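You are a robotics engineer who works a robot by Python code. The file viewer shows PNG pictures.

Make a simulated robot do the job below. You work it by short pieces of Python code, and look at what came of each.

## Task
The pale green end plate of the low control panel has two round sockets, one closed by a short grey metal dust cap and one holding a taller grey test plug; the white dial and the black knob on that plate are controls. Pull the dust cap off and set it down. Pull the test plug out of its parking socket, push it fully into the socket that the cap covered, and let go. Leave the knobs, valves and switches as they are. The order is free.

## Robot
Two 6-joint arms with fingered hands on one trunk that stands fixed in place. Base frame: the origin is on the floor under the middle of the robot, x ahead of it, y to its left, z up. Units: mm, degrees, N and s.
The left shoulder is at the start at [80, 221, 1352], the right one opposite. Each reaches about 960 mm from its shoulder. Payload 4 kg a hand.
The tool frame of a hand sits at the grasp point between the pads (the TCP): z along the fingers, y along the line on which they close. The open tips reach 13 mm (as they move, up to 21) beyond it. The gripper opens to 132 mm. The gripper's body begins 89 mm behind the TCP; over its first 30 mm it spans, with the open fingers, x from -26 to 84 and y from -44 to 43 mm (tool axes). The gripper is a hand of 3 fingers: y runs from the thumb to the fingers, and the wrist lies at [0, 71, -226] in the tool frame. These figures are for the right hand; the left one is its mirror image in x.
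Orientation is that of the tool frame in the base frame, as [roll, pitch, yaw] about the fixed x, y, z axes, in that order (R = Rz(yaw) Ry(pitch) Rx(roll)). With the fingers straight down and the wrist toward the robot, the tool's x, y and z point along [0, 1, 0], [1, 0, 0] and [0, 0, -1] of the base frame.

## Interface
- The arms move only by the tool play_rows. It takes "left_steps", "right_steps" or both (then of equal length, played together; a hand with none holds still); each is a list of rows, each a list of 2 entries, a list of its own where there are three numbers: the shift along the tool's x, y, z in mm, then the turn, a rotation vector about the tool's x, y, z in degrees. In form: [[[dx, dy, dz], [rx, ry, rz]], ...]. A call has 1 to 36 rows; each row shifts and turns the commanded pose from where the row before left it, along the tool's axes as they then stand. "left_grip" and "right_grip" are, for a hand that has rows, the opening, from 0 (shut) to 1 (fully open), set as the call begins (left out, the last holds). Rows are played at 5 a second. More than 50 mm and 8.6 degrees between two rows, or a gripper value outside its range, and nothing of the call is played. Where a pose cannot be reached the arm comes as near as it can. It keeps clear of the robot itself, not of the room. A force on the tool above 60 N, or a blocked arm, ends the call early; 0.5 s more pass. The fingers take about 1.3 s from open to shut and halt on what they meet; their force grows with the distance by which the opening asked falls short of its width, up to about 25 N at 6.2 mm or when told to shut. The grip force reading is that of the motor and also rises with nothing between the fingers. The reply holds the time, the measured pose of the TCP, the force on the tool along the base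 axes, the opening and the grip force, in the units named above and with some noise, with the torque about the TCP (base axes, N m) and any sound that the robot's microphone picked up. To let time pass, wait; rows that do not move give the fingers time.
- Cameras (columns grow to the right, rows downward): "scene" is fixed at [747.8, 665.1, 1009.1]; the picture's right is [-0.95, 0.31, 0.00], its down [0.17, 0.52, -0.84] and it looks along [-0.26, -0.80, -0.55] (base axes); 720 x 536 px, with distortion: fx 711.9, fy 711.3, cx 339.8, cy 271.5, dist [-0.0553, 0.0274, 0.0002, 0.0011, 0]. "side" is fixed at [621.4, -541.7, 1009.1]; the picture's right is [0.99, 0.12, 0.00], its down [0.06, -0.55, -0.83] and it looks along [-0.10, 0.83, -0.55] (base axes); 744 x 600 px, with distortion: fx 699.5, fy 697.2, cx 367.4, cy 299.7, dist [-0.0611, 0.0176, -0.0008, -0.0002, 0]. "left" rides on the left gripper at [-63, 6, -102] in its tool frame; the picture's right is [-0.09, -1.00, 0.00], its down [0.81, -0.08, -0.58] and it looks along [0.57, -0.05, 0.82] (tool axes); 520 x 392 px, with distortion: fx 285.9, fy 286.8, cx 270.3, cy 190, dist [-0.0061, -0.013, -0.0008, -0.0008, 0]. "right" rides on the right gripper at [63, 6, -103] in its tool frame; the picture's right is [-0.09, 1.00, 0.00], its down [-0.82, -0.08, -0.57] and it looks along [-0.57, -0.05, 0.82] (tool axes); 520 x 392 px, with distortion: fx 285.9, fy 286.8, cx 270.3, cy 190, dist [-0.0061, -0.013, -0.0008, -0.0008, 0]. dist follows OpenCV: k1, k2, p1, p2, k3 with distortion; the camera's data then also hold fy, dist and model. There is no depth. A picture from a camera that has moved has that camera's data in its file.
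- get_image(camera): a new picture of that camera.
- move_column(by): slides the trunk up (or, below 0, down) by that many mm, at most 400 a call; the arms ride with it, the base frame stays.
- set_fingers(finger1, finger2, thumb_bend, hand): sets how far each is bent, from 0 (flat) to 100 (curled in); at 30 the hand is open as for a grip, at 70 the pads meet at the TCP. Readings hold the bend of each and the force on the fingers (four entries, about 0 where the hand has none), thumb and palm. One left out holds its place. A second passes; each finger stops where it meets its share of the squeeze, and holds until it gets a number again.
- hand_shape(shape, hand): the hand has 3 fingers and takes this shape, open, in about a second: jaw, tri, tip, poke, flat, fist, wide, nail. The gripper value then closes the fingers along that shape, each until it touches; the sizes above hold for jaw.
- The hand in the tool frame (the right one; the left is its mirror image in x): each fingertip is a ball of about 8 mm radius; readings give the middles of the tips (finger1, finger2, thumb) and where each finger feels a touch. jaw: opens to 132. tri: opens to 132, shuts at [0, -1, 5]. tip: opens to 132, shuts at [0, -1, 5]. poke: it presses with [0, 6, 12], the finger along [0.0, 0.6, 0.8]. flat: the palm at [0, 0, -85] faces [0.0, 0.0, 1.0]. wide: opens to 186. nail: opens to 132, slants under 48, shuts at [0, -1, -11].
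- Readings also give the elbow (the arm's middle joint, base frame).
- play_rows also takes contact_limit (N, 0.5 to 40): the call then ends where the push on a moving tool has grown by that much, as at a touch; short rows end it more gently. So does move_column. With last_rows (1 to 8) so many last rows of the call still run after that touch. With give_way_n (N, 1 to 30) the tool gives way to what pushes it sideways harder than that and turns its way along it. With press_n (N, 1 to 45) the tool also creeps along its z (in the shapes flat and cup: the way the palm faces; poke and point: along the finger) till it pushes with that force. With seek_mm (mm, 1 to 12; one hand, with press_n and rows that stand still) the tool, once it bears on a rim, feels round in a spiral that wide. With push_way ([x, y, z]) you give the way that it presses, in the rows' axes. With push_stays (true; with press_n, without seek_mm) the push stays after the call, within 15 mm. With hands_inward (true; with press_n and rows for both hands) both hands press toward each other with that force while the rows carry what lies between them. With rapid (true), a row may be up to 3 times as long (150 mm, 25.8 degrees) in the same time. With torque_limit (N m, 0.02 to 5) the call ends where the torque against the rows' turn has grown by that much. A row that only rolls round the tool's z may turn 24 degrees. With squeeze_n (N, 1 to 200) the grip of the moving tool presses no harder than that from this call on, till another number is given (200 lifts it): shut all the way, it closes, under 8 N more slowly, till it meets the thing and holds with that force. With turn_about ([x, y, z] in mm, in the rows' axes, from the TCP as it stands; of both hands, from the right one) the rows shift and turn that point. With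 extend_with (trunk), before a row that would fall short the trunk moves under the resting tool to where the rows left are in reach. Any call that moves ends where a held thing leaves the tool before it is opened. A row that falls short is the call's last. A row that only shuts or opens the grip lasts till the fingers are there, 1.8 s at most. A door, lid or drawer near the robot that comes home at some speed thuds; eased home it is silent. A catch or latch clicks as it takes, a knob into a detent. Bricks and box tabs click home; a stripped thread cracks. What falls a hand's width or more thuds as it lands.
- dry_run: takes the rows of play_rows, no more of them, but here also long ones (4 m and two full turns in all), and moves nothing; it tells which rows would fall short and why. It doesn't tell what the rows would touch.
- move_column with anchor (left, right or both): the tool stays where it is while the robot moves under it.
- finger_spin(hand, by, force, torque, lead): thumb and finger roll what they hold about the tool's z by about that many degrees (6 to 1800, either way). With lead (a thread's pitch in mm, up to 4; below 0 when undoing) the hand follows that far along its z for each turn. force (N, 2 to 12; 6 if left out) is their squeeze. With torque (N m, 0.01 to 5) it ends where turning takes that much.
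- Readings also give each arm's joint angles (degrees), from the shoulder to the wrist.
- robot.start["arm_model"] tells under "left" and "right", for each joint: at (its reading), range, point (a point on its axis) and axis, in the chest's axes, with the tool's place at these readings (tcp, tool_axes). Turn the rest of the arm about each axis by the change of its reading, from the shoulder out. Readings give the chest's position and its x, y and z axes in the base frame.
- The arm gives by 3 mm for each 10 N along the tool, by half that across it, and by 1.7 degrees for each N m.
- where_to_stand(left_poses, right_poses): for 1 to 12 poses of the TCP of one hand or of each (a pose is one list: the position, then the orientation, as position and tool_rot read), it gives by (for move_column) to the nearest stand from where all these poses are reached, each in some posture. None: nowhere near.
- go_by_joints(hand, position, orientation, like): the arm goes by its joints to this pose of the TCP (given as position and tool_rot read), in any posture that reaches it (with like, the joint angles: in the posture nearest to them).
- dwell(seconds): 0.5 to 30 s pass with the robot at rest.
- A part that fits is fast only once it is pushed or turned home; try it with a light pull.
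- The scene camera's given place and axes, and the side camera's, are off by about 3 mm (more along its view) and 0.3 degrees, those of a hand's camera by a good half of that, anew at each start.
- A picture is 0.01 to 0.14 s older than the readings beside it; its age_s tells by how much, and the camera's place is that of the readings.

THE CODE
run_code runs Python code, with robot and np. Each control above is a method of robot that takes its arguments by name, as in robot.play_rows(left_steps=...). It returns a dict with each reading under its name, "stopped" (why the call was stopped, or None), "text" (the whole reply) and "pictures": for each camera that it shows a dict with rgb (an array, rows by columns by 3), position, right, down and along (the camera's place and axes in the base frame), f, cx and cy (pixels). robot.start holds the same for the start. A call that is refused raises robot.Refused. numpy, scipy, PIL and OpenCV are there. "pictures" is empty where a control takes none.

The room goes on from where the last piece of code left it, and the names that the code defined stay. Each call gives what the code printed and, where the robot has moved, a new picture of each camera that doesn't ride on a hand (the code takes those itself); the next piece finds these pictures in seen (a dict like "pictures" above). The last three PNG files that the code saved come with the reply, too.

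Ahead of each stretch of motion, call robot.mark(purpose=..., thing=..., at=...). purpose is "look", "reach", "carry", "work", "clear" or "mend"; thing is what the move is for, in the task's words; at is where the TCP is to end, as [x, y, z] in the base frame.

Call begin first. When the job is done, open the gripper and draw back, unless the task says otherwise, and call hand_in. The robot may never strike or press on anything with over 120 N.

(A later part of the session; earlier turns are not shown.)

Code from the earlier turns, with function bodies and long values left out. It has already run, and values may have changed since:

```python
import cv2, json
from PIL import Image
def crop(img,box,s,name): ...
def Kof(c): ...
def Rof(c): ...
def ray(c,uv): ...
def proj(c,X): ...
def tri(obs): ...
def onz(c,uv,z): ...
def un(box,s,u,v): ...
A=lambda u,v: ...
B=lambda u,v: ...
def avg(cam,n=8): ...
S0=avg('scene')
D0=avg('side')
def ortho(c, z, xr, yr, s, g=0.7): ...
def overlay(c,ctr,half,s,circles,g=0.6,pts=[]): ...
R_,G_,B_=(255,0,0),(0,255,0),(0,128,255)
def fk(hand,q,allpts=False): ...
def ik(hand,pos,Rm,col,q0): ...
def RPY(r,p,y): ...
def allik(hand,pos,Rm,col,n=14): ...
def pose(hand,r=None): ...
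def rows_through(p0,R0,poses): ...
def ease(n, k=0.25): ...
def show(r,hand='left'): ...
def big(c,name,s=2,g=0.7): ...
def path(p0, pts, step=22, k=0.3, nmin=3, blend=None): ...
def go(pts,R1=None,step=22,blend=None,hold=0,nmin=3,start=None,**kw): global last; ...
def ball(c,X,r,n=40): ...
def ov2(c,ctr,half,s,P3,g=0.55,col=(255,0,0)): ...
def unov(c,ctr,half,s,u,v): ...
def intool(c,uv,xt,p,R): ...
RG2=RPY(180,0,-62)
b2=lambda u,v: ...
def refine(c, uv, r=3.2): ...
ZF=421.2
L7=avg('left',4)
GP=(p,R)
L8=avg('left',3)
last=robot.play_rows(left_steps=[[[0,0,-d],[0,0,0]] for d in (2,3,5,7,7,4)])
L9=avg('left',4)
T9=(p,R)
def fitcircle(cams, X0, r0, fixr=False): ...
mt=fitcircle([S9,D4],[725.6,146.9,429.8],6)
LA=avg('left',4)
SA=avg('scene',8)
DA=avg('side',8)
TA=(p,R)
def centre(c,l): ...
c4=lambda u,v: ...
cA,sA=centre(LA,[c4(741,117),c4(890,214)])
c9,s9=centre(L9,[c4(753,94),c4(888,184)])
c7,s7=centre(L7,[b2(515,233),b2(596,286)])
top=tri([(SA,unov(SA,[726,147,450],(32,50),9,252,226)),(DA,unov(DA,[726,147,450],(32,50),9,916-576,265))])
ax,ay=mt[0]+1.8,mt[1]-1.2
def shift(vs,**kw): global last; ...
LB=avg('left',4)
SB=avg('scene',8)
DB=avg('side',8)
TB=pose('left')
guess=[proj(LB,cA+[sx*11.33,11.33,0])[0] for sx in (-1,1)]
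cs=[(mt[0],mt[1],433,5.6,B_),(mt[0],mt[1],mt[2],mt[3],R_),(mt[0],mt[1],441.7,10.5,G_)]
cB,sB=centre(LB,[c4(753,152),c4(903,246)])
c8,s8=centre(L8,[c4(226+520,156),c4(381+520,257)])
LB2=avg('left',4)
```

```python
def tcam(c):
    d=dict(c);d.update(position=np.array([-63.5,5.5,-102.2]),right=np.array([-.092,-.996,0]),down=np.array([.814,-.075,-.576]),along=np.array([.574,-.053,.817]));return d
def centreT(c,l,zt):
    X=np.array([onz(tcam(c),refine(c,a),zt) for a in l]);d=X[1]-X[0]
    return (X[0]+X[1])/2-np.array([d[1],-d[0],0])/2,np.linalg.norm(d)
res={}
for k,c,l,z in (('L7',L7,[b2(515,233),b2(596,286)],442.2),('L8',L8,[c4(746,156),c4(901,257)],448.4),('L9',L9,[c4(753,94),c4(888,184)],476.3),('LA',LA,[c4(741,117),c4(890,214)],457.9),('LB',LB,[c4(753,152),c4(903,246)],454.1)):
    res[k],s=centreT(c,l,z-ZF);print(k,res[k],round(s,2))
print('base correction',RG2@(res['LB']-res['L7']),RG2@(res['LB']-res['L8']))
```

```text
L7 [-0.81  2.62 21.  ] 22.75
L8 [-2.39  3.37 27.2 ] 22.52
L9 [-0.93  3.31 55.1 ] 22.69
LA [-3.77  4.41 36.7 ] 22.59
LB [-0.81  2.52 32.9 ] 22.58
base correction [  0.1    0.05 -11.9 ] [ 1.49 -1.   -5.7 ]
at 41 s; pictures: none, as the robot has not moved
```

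```python
np.set_printoptions(precision=1,suppress=True,linewidth=160)
shift([[0.1,-0.05,-1.5]]*3+[[0,0,-1.2]]*9,contact_limit=6)
LC=avg('left',4);SC=avg('scene',6);DC=avg('side',6)
cs=[(mt[0],mt[1],470.0,8.5,R_),(mt[0],mt[1],430.2,10.5,G_)]
Image.fromarray(np.hstack([overlay(c,[726,147,448],(24,44),11,cs) for c in (SC,DC)])).save('a.png')
Image.fromarray(np.hstack([cv2.resize((255*(c['rgb'][70:250,200:330]/255.)**.6).astype(np.uint8),None,fx=4,fy=4,interpolation=cv2.INTER_CUBIC) for c in (L7,LC)])).save('b.png')
```

```text
t 44.7 stopped stopped in row 12 (left hand): the force on the tool changed by as much as was asked; the commanded pose now lies on the row's line, as far along as the tool got
  position [728.4, 149.3, 440.7]
  tool_rot [179.8, -0.1, -61.8]
  wrist_force [-0.9, -1.4, 0.7]
  ft_torque [-0.07, 0.06, 0.02]
  opening 16.5
  grip_force 24.9
  bend [67.0, 68.0, 65.0]
  finger forces [15.2, 11.8, 0.1, 0.1, 21.5, 0.0]
  fingertips [[-12.0, 14.4, 4.2], [11.7, 12.2, 3.3], [-0.3, -14.9, 3.1]]
  joint angles [-10.2, 37.1, 0.0, 69.0, -24.5, -74.3, -141.6]
['left_touch: [[-7.7, 10.3, 4.6], [7.8, 9.4, 4.8], [0.0, -8.8, 3.1]]', 'heard: snap']
at 45 s; pictures: scene, side, a.png, b.png
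```

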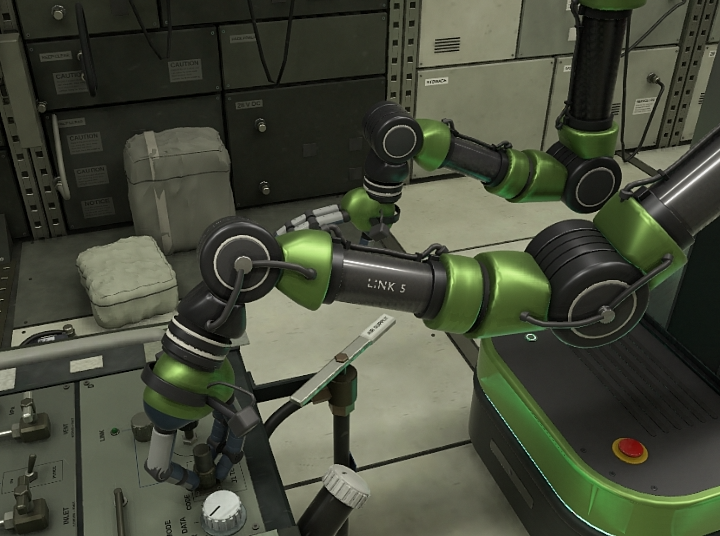

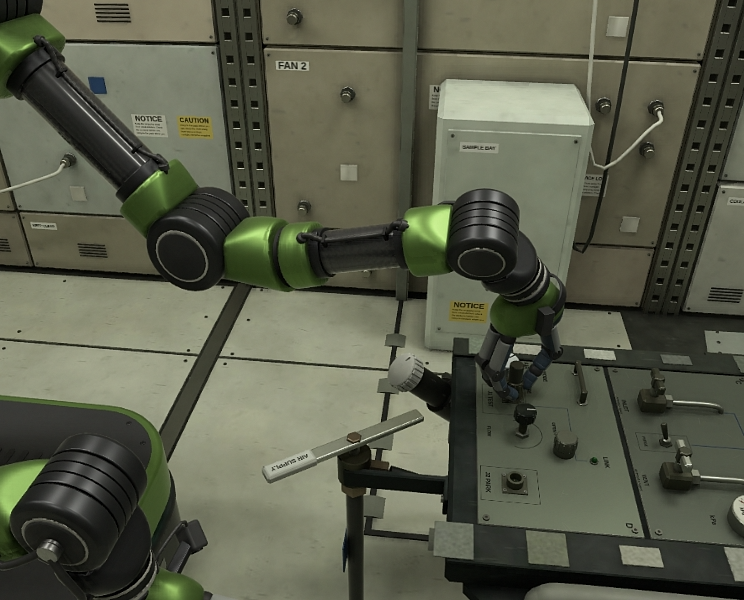

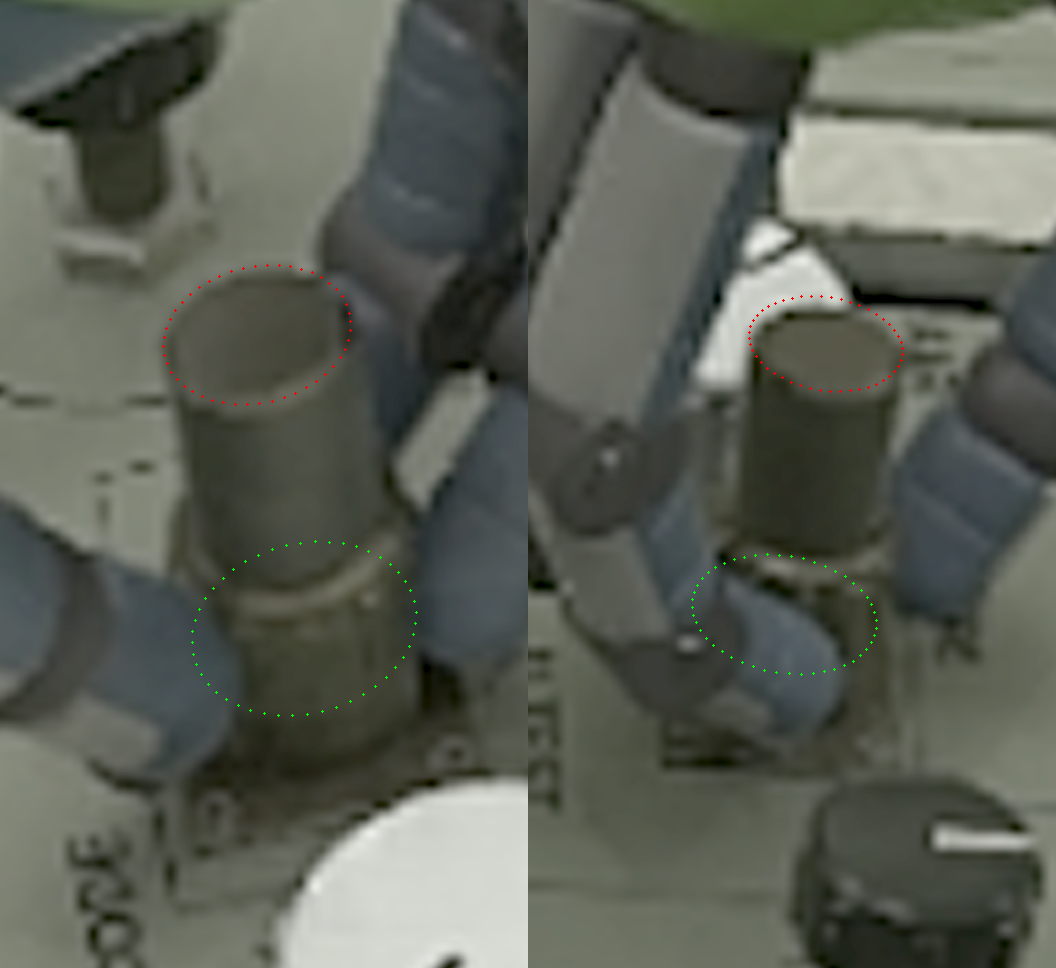

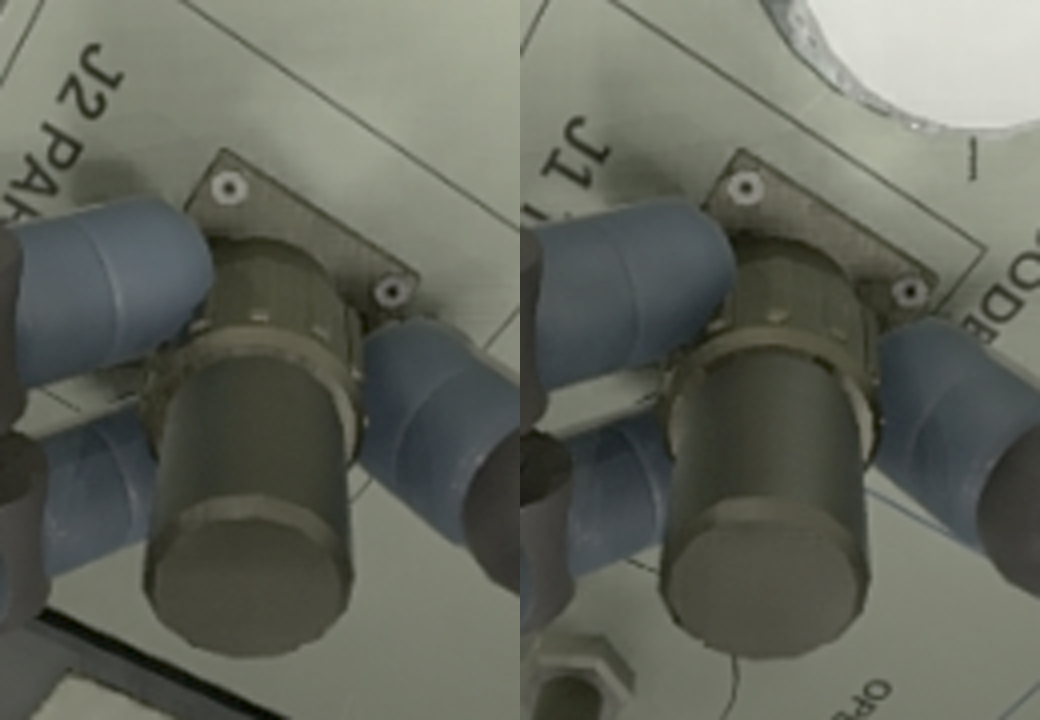

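```python
robot.mark(purpose='clear',thing='test plug',at=[685,160,580])
last=robot.play_rows(left_steps=[[[0,0,0],[0,0,0]]],left_grip=0.29);show(last);print([l for l in last['text'].split('\n') if 'heard' in l])
p0,R0=pose('left')
if last['left_opening']>33:
    ps=path(p0,[[p0[0],p0[1],535],[685,160,580]],step=22,blend=30)
    rows=rows_through(p0,R0,[(a,R0) for a in ps]);k=next(i for i,a in enumerate(ps) if a[2]>490)+1
    last=robot.play_rows(left_steps=rows[:k]);print([l for l in last['text'].split('\n') if 'heard' in l],last['stopped'])
    if last['stopped'] is None:
        last=robot.play_rows(left_steps=rows[k:],left_grip=1.0);show(last);print([l for l in last['text'].split('\n') if 'heard' in l])
LD=avg('left',4);SD=avg('scene',8);DD=avg('side',8);big(LD,'c.png')
cs=[(mt[0],mt[1],469.8,8.5,R_),(mt[0],mt[1],430.2,10.5,G_)]
Image.fromarray(np.hstack([overlay(c,[726,147,448],(24,44),11,cs) for c in (SD,DD)])).save('a.png')
Image.fromarray(np.vstack([np.hstack([cv2.resize(c['rgb'][316:536,0:420],None,fx=1.8,fy=1.8,interpolation=cv2.INTER_CUBIC) for c in (S0,SD)]),np.hstack([cv2.resize(c['rgb'][330:550,324:744],None,fx=1.8,fy=1.8,interpolation=cv2.INTER_CUBIC) for c in (D0,DD)])])).save('b.png')
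```

```text
t 46.0 stopped None
  position [727.8, 149.7, 441.7]
  tool_rot [-180.0, 0.0, -61.7]
  wrist_force [0.1, 0.0, -0.8]
  ft_torque [-0.02, -0.01, 0.01]
  opening 39.1
  grip_force 0.0
  bend [59.0, 58.0, 58.0]
  finger forces [0.0, 0.0, 0.1, 0.1, 0.1, 0.0]
  fingertips [[-12.1, 28.1, 5.4], [11.8, 27.1, 5.1], [-0.2, -28.0, 4.0]]
  joint angles [-10.2, 36.9, 0.0, 69.2, -24.6, -74.2, -141.6]
[]
[] None
t 48.9 stopped None
  position [687.3, 159.7, 579.5]
  tool_rot [-180.0, -0.1, -61.7]
  wrist_force [-0.2, 0.0, 0.4]
  ft_torque [-0.04, -0.03, 0.01]
  opening 130.7
  grip_force 0.1
  bend [30.0, 29.0, 31.0]
  finger forces [0.1, 0.0, 0.0, 0.1, 0.1, 0.0]
  fingertips [[-12.1, 73.4, 5.3], [12.7, 75.1, 4.5], [-0.2, -75.1, 4.1]]
  joint angles [-10.0, 38.5, 0.0, 91.2, -23.6, -95.6, -151.4]
[]
at 49 s; pictures: scene, side, c.png, a.png, b.png
```

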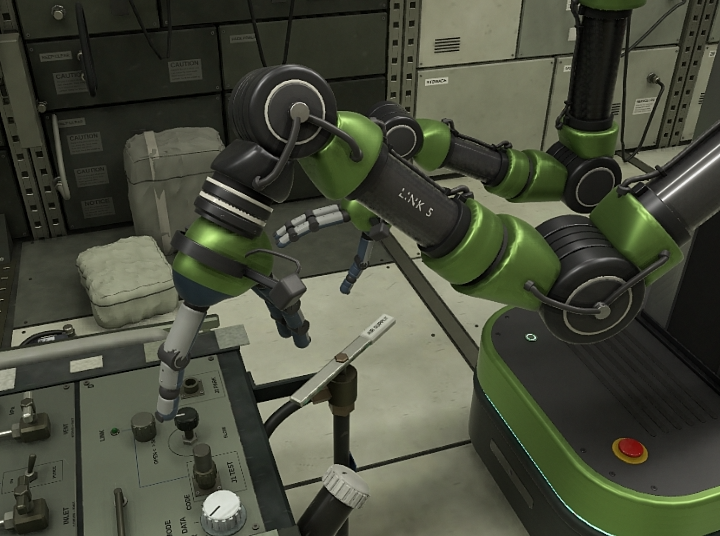

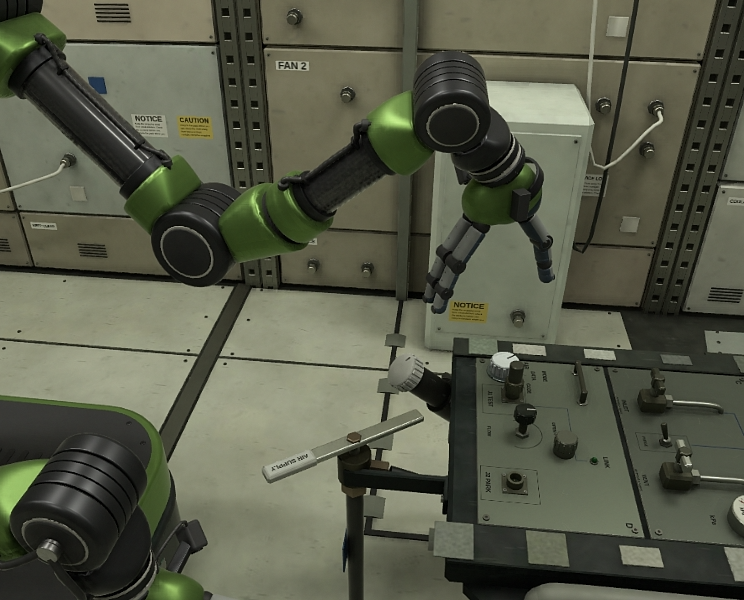

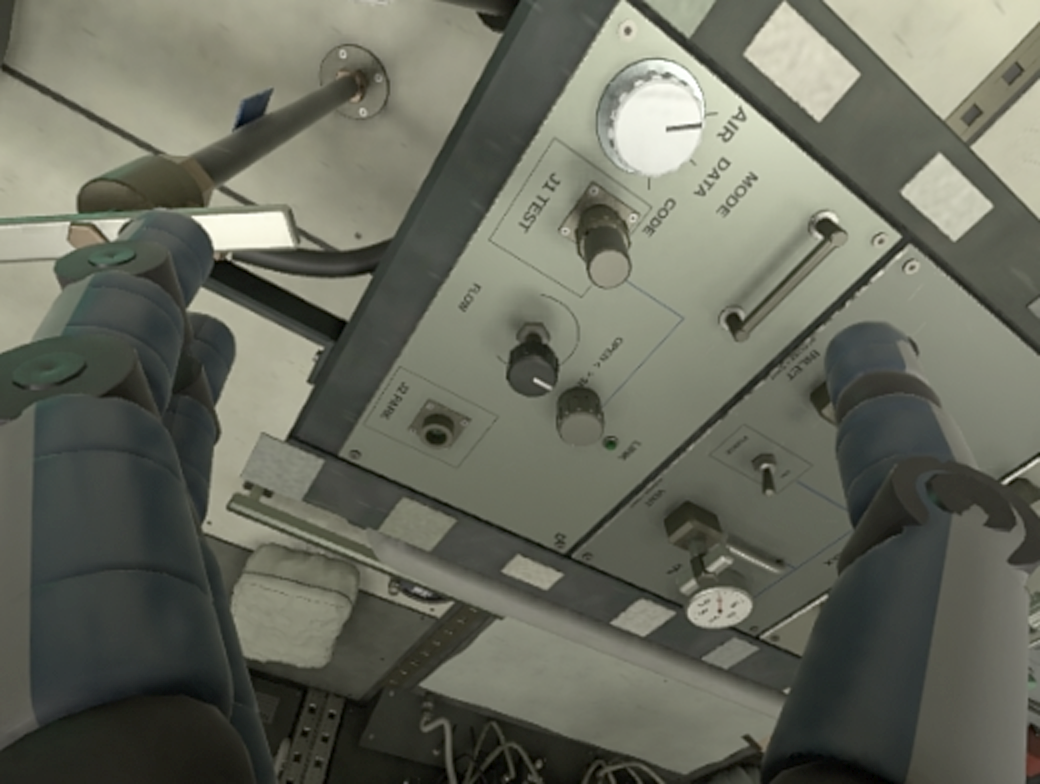

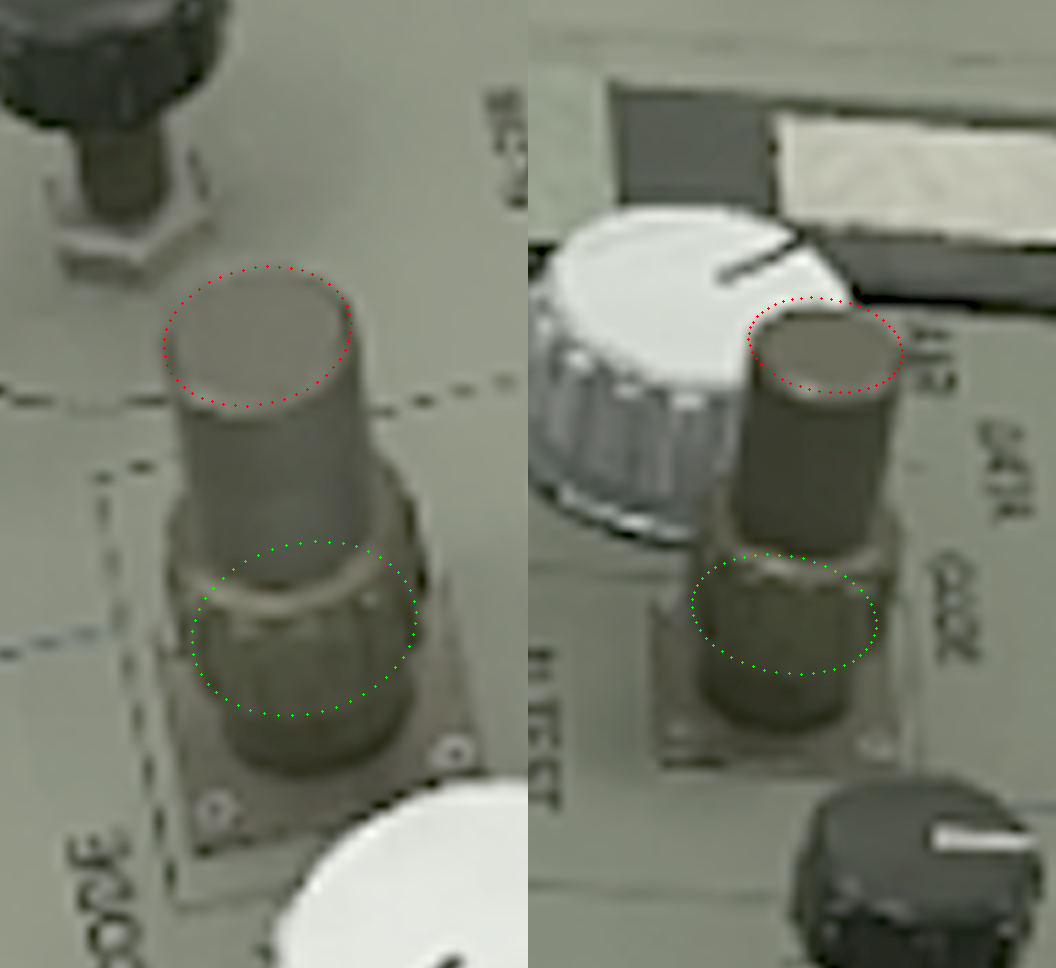

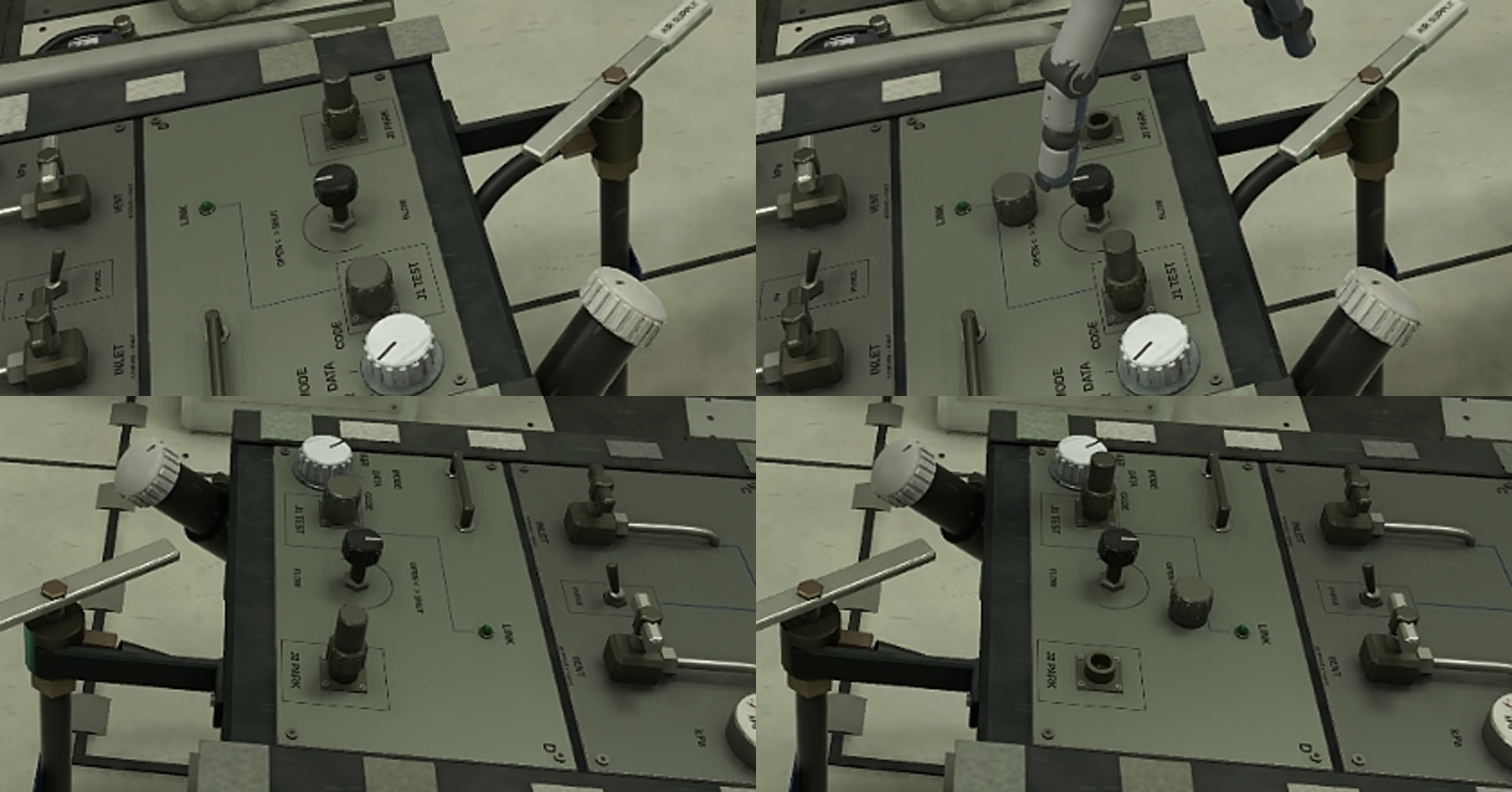

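Request:
hand_in()

```text
Handed in.
```

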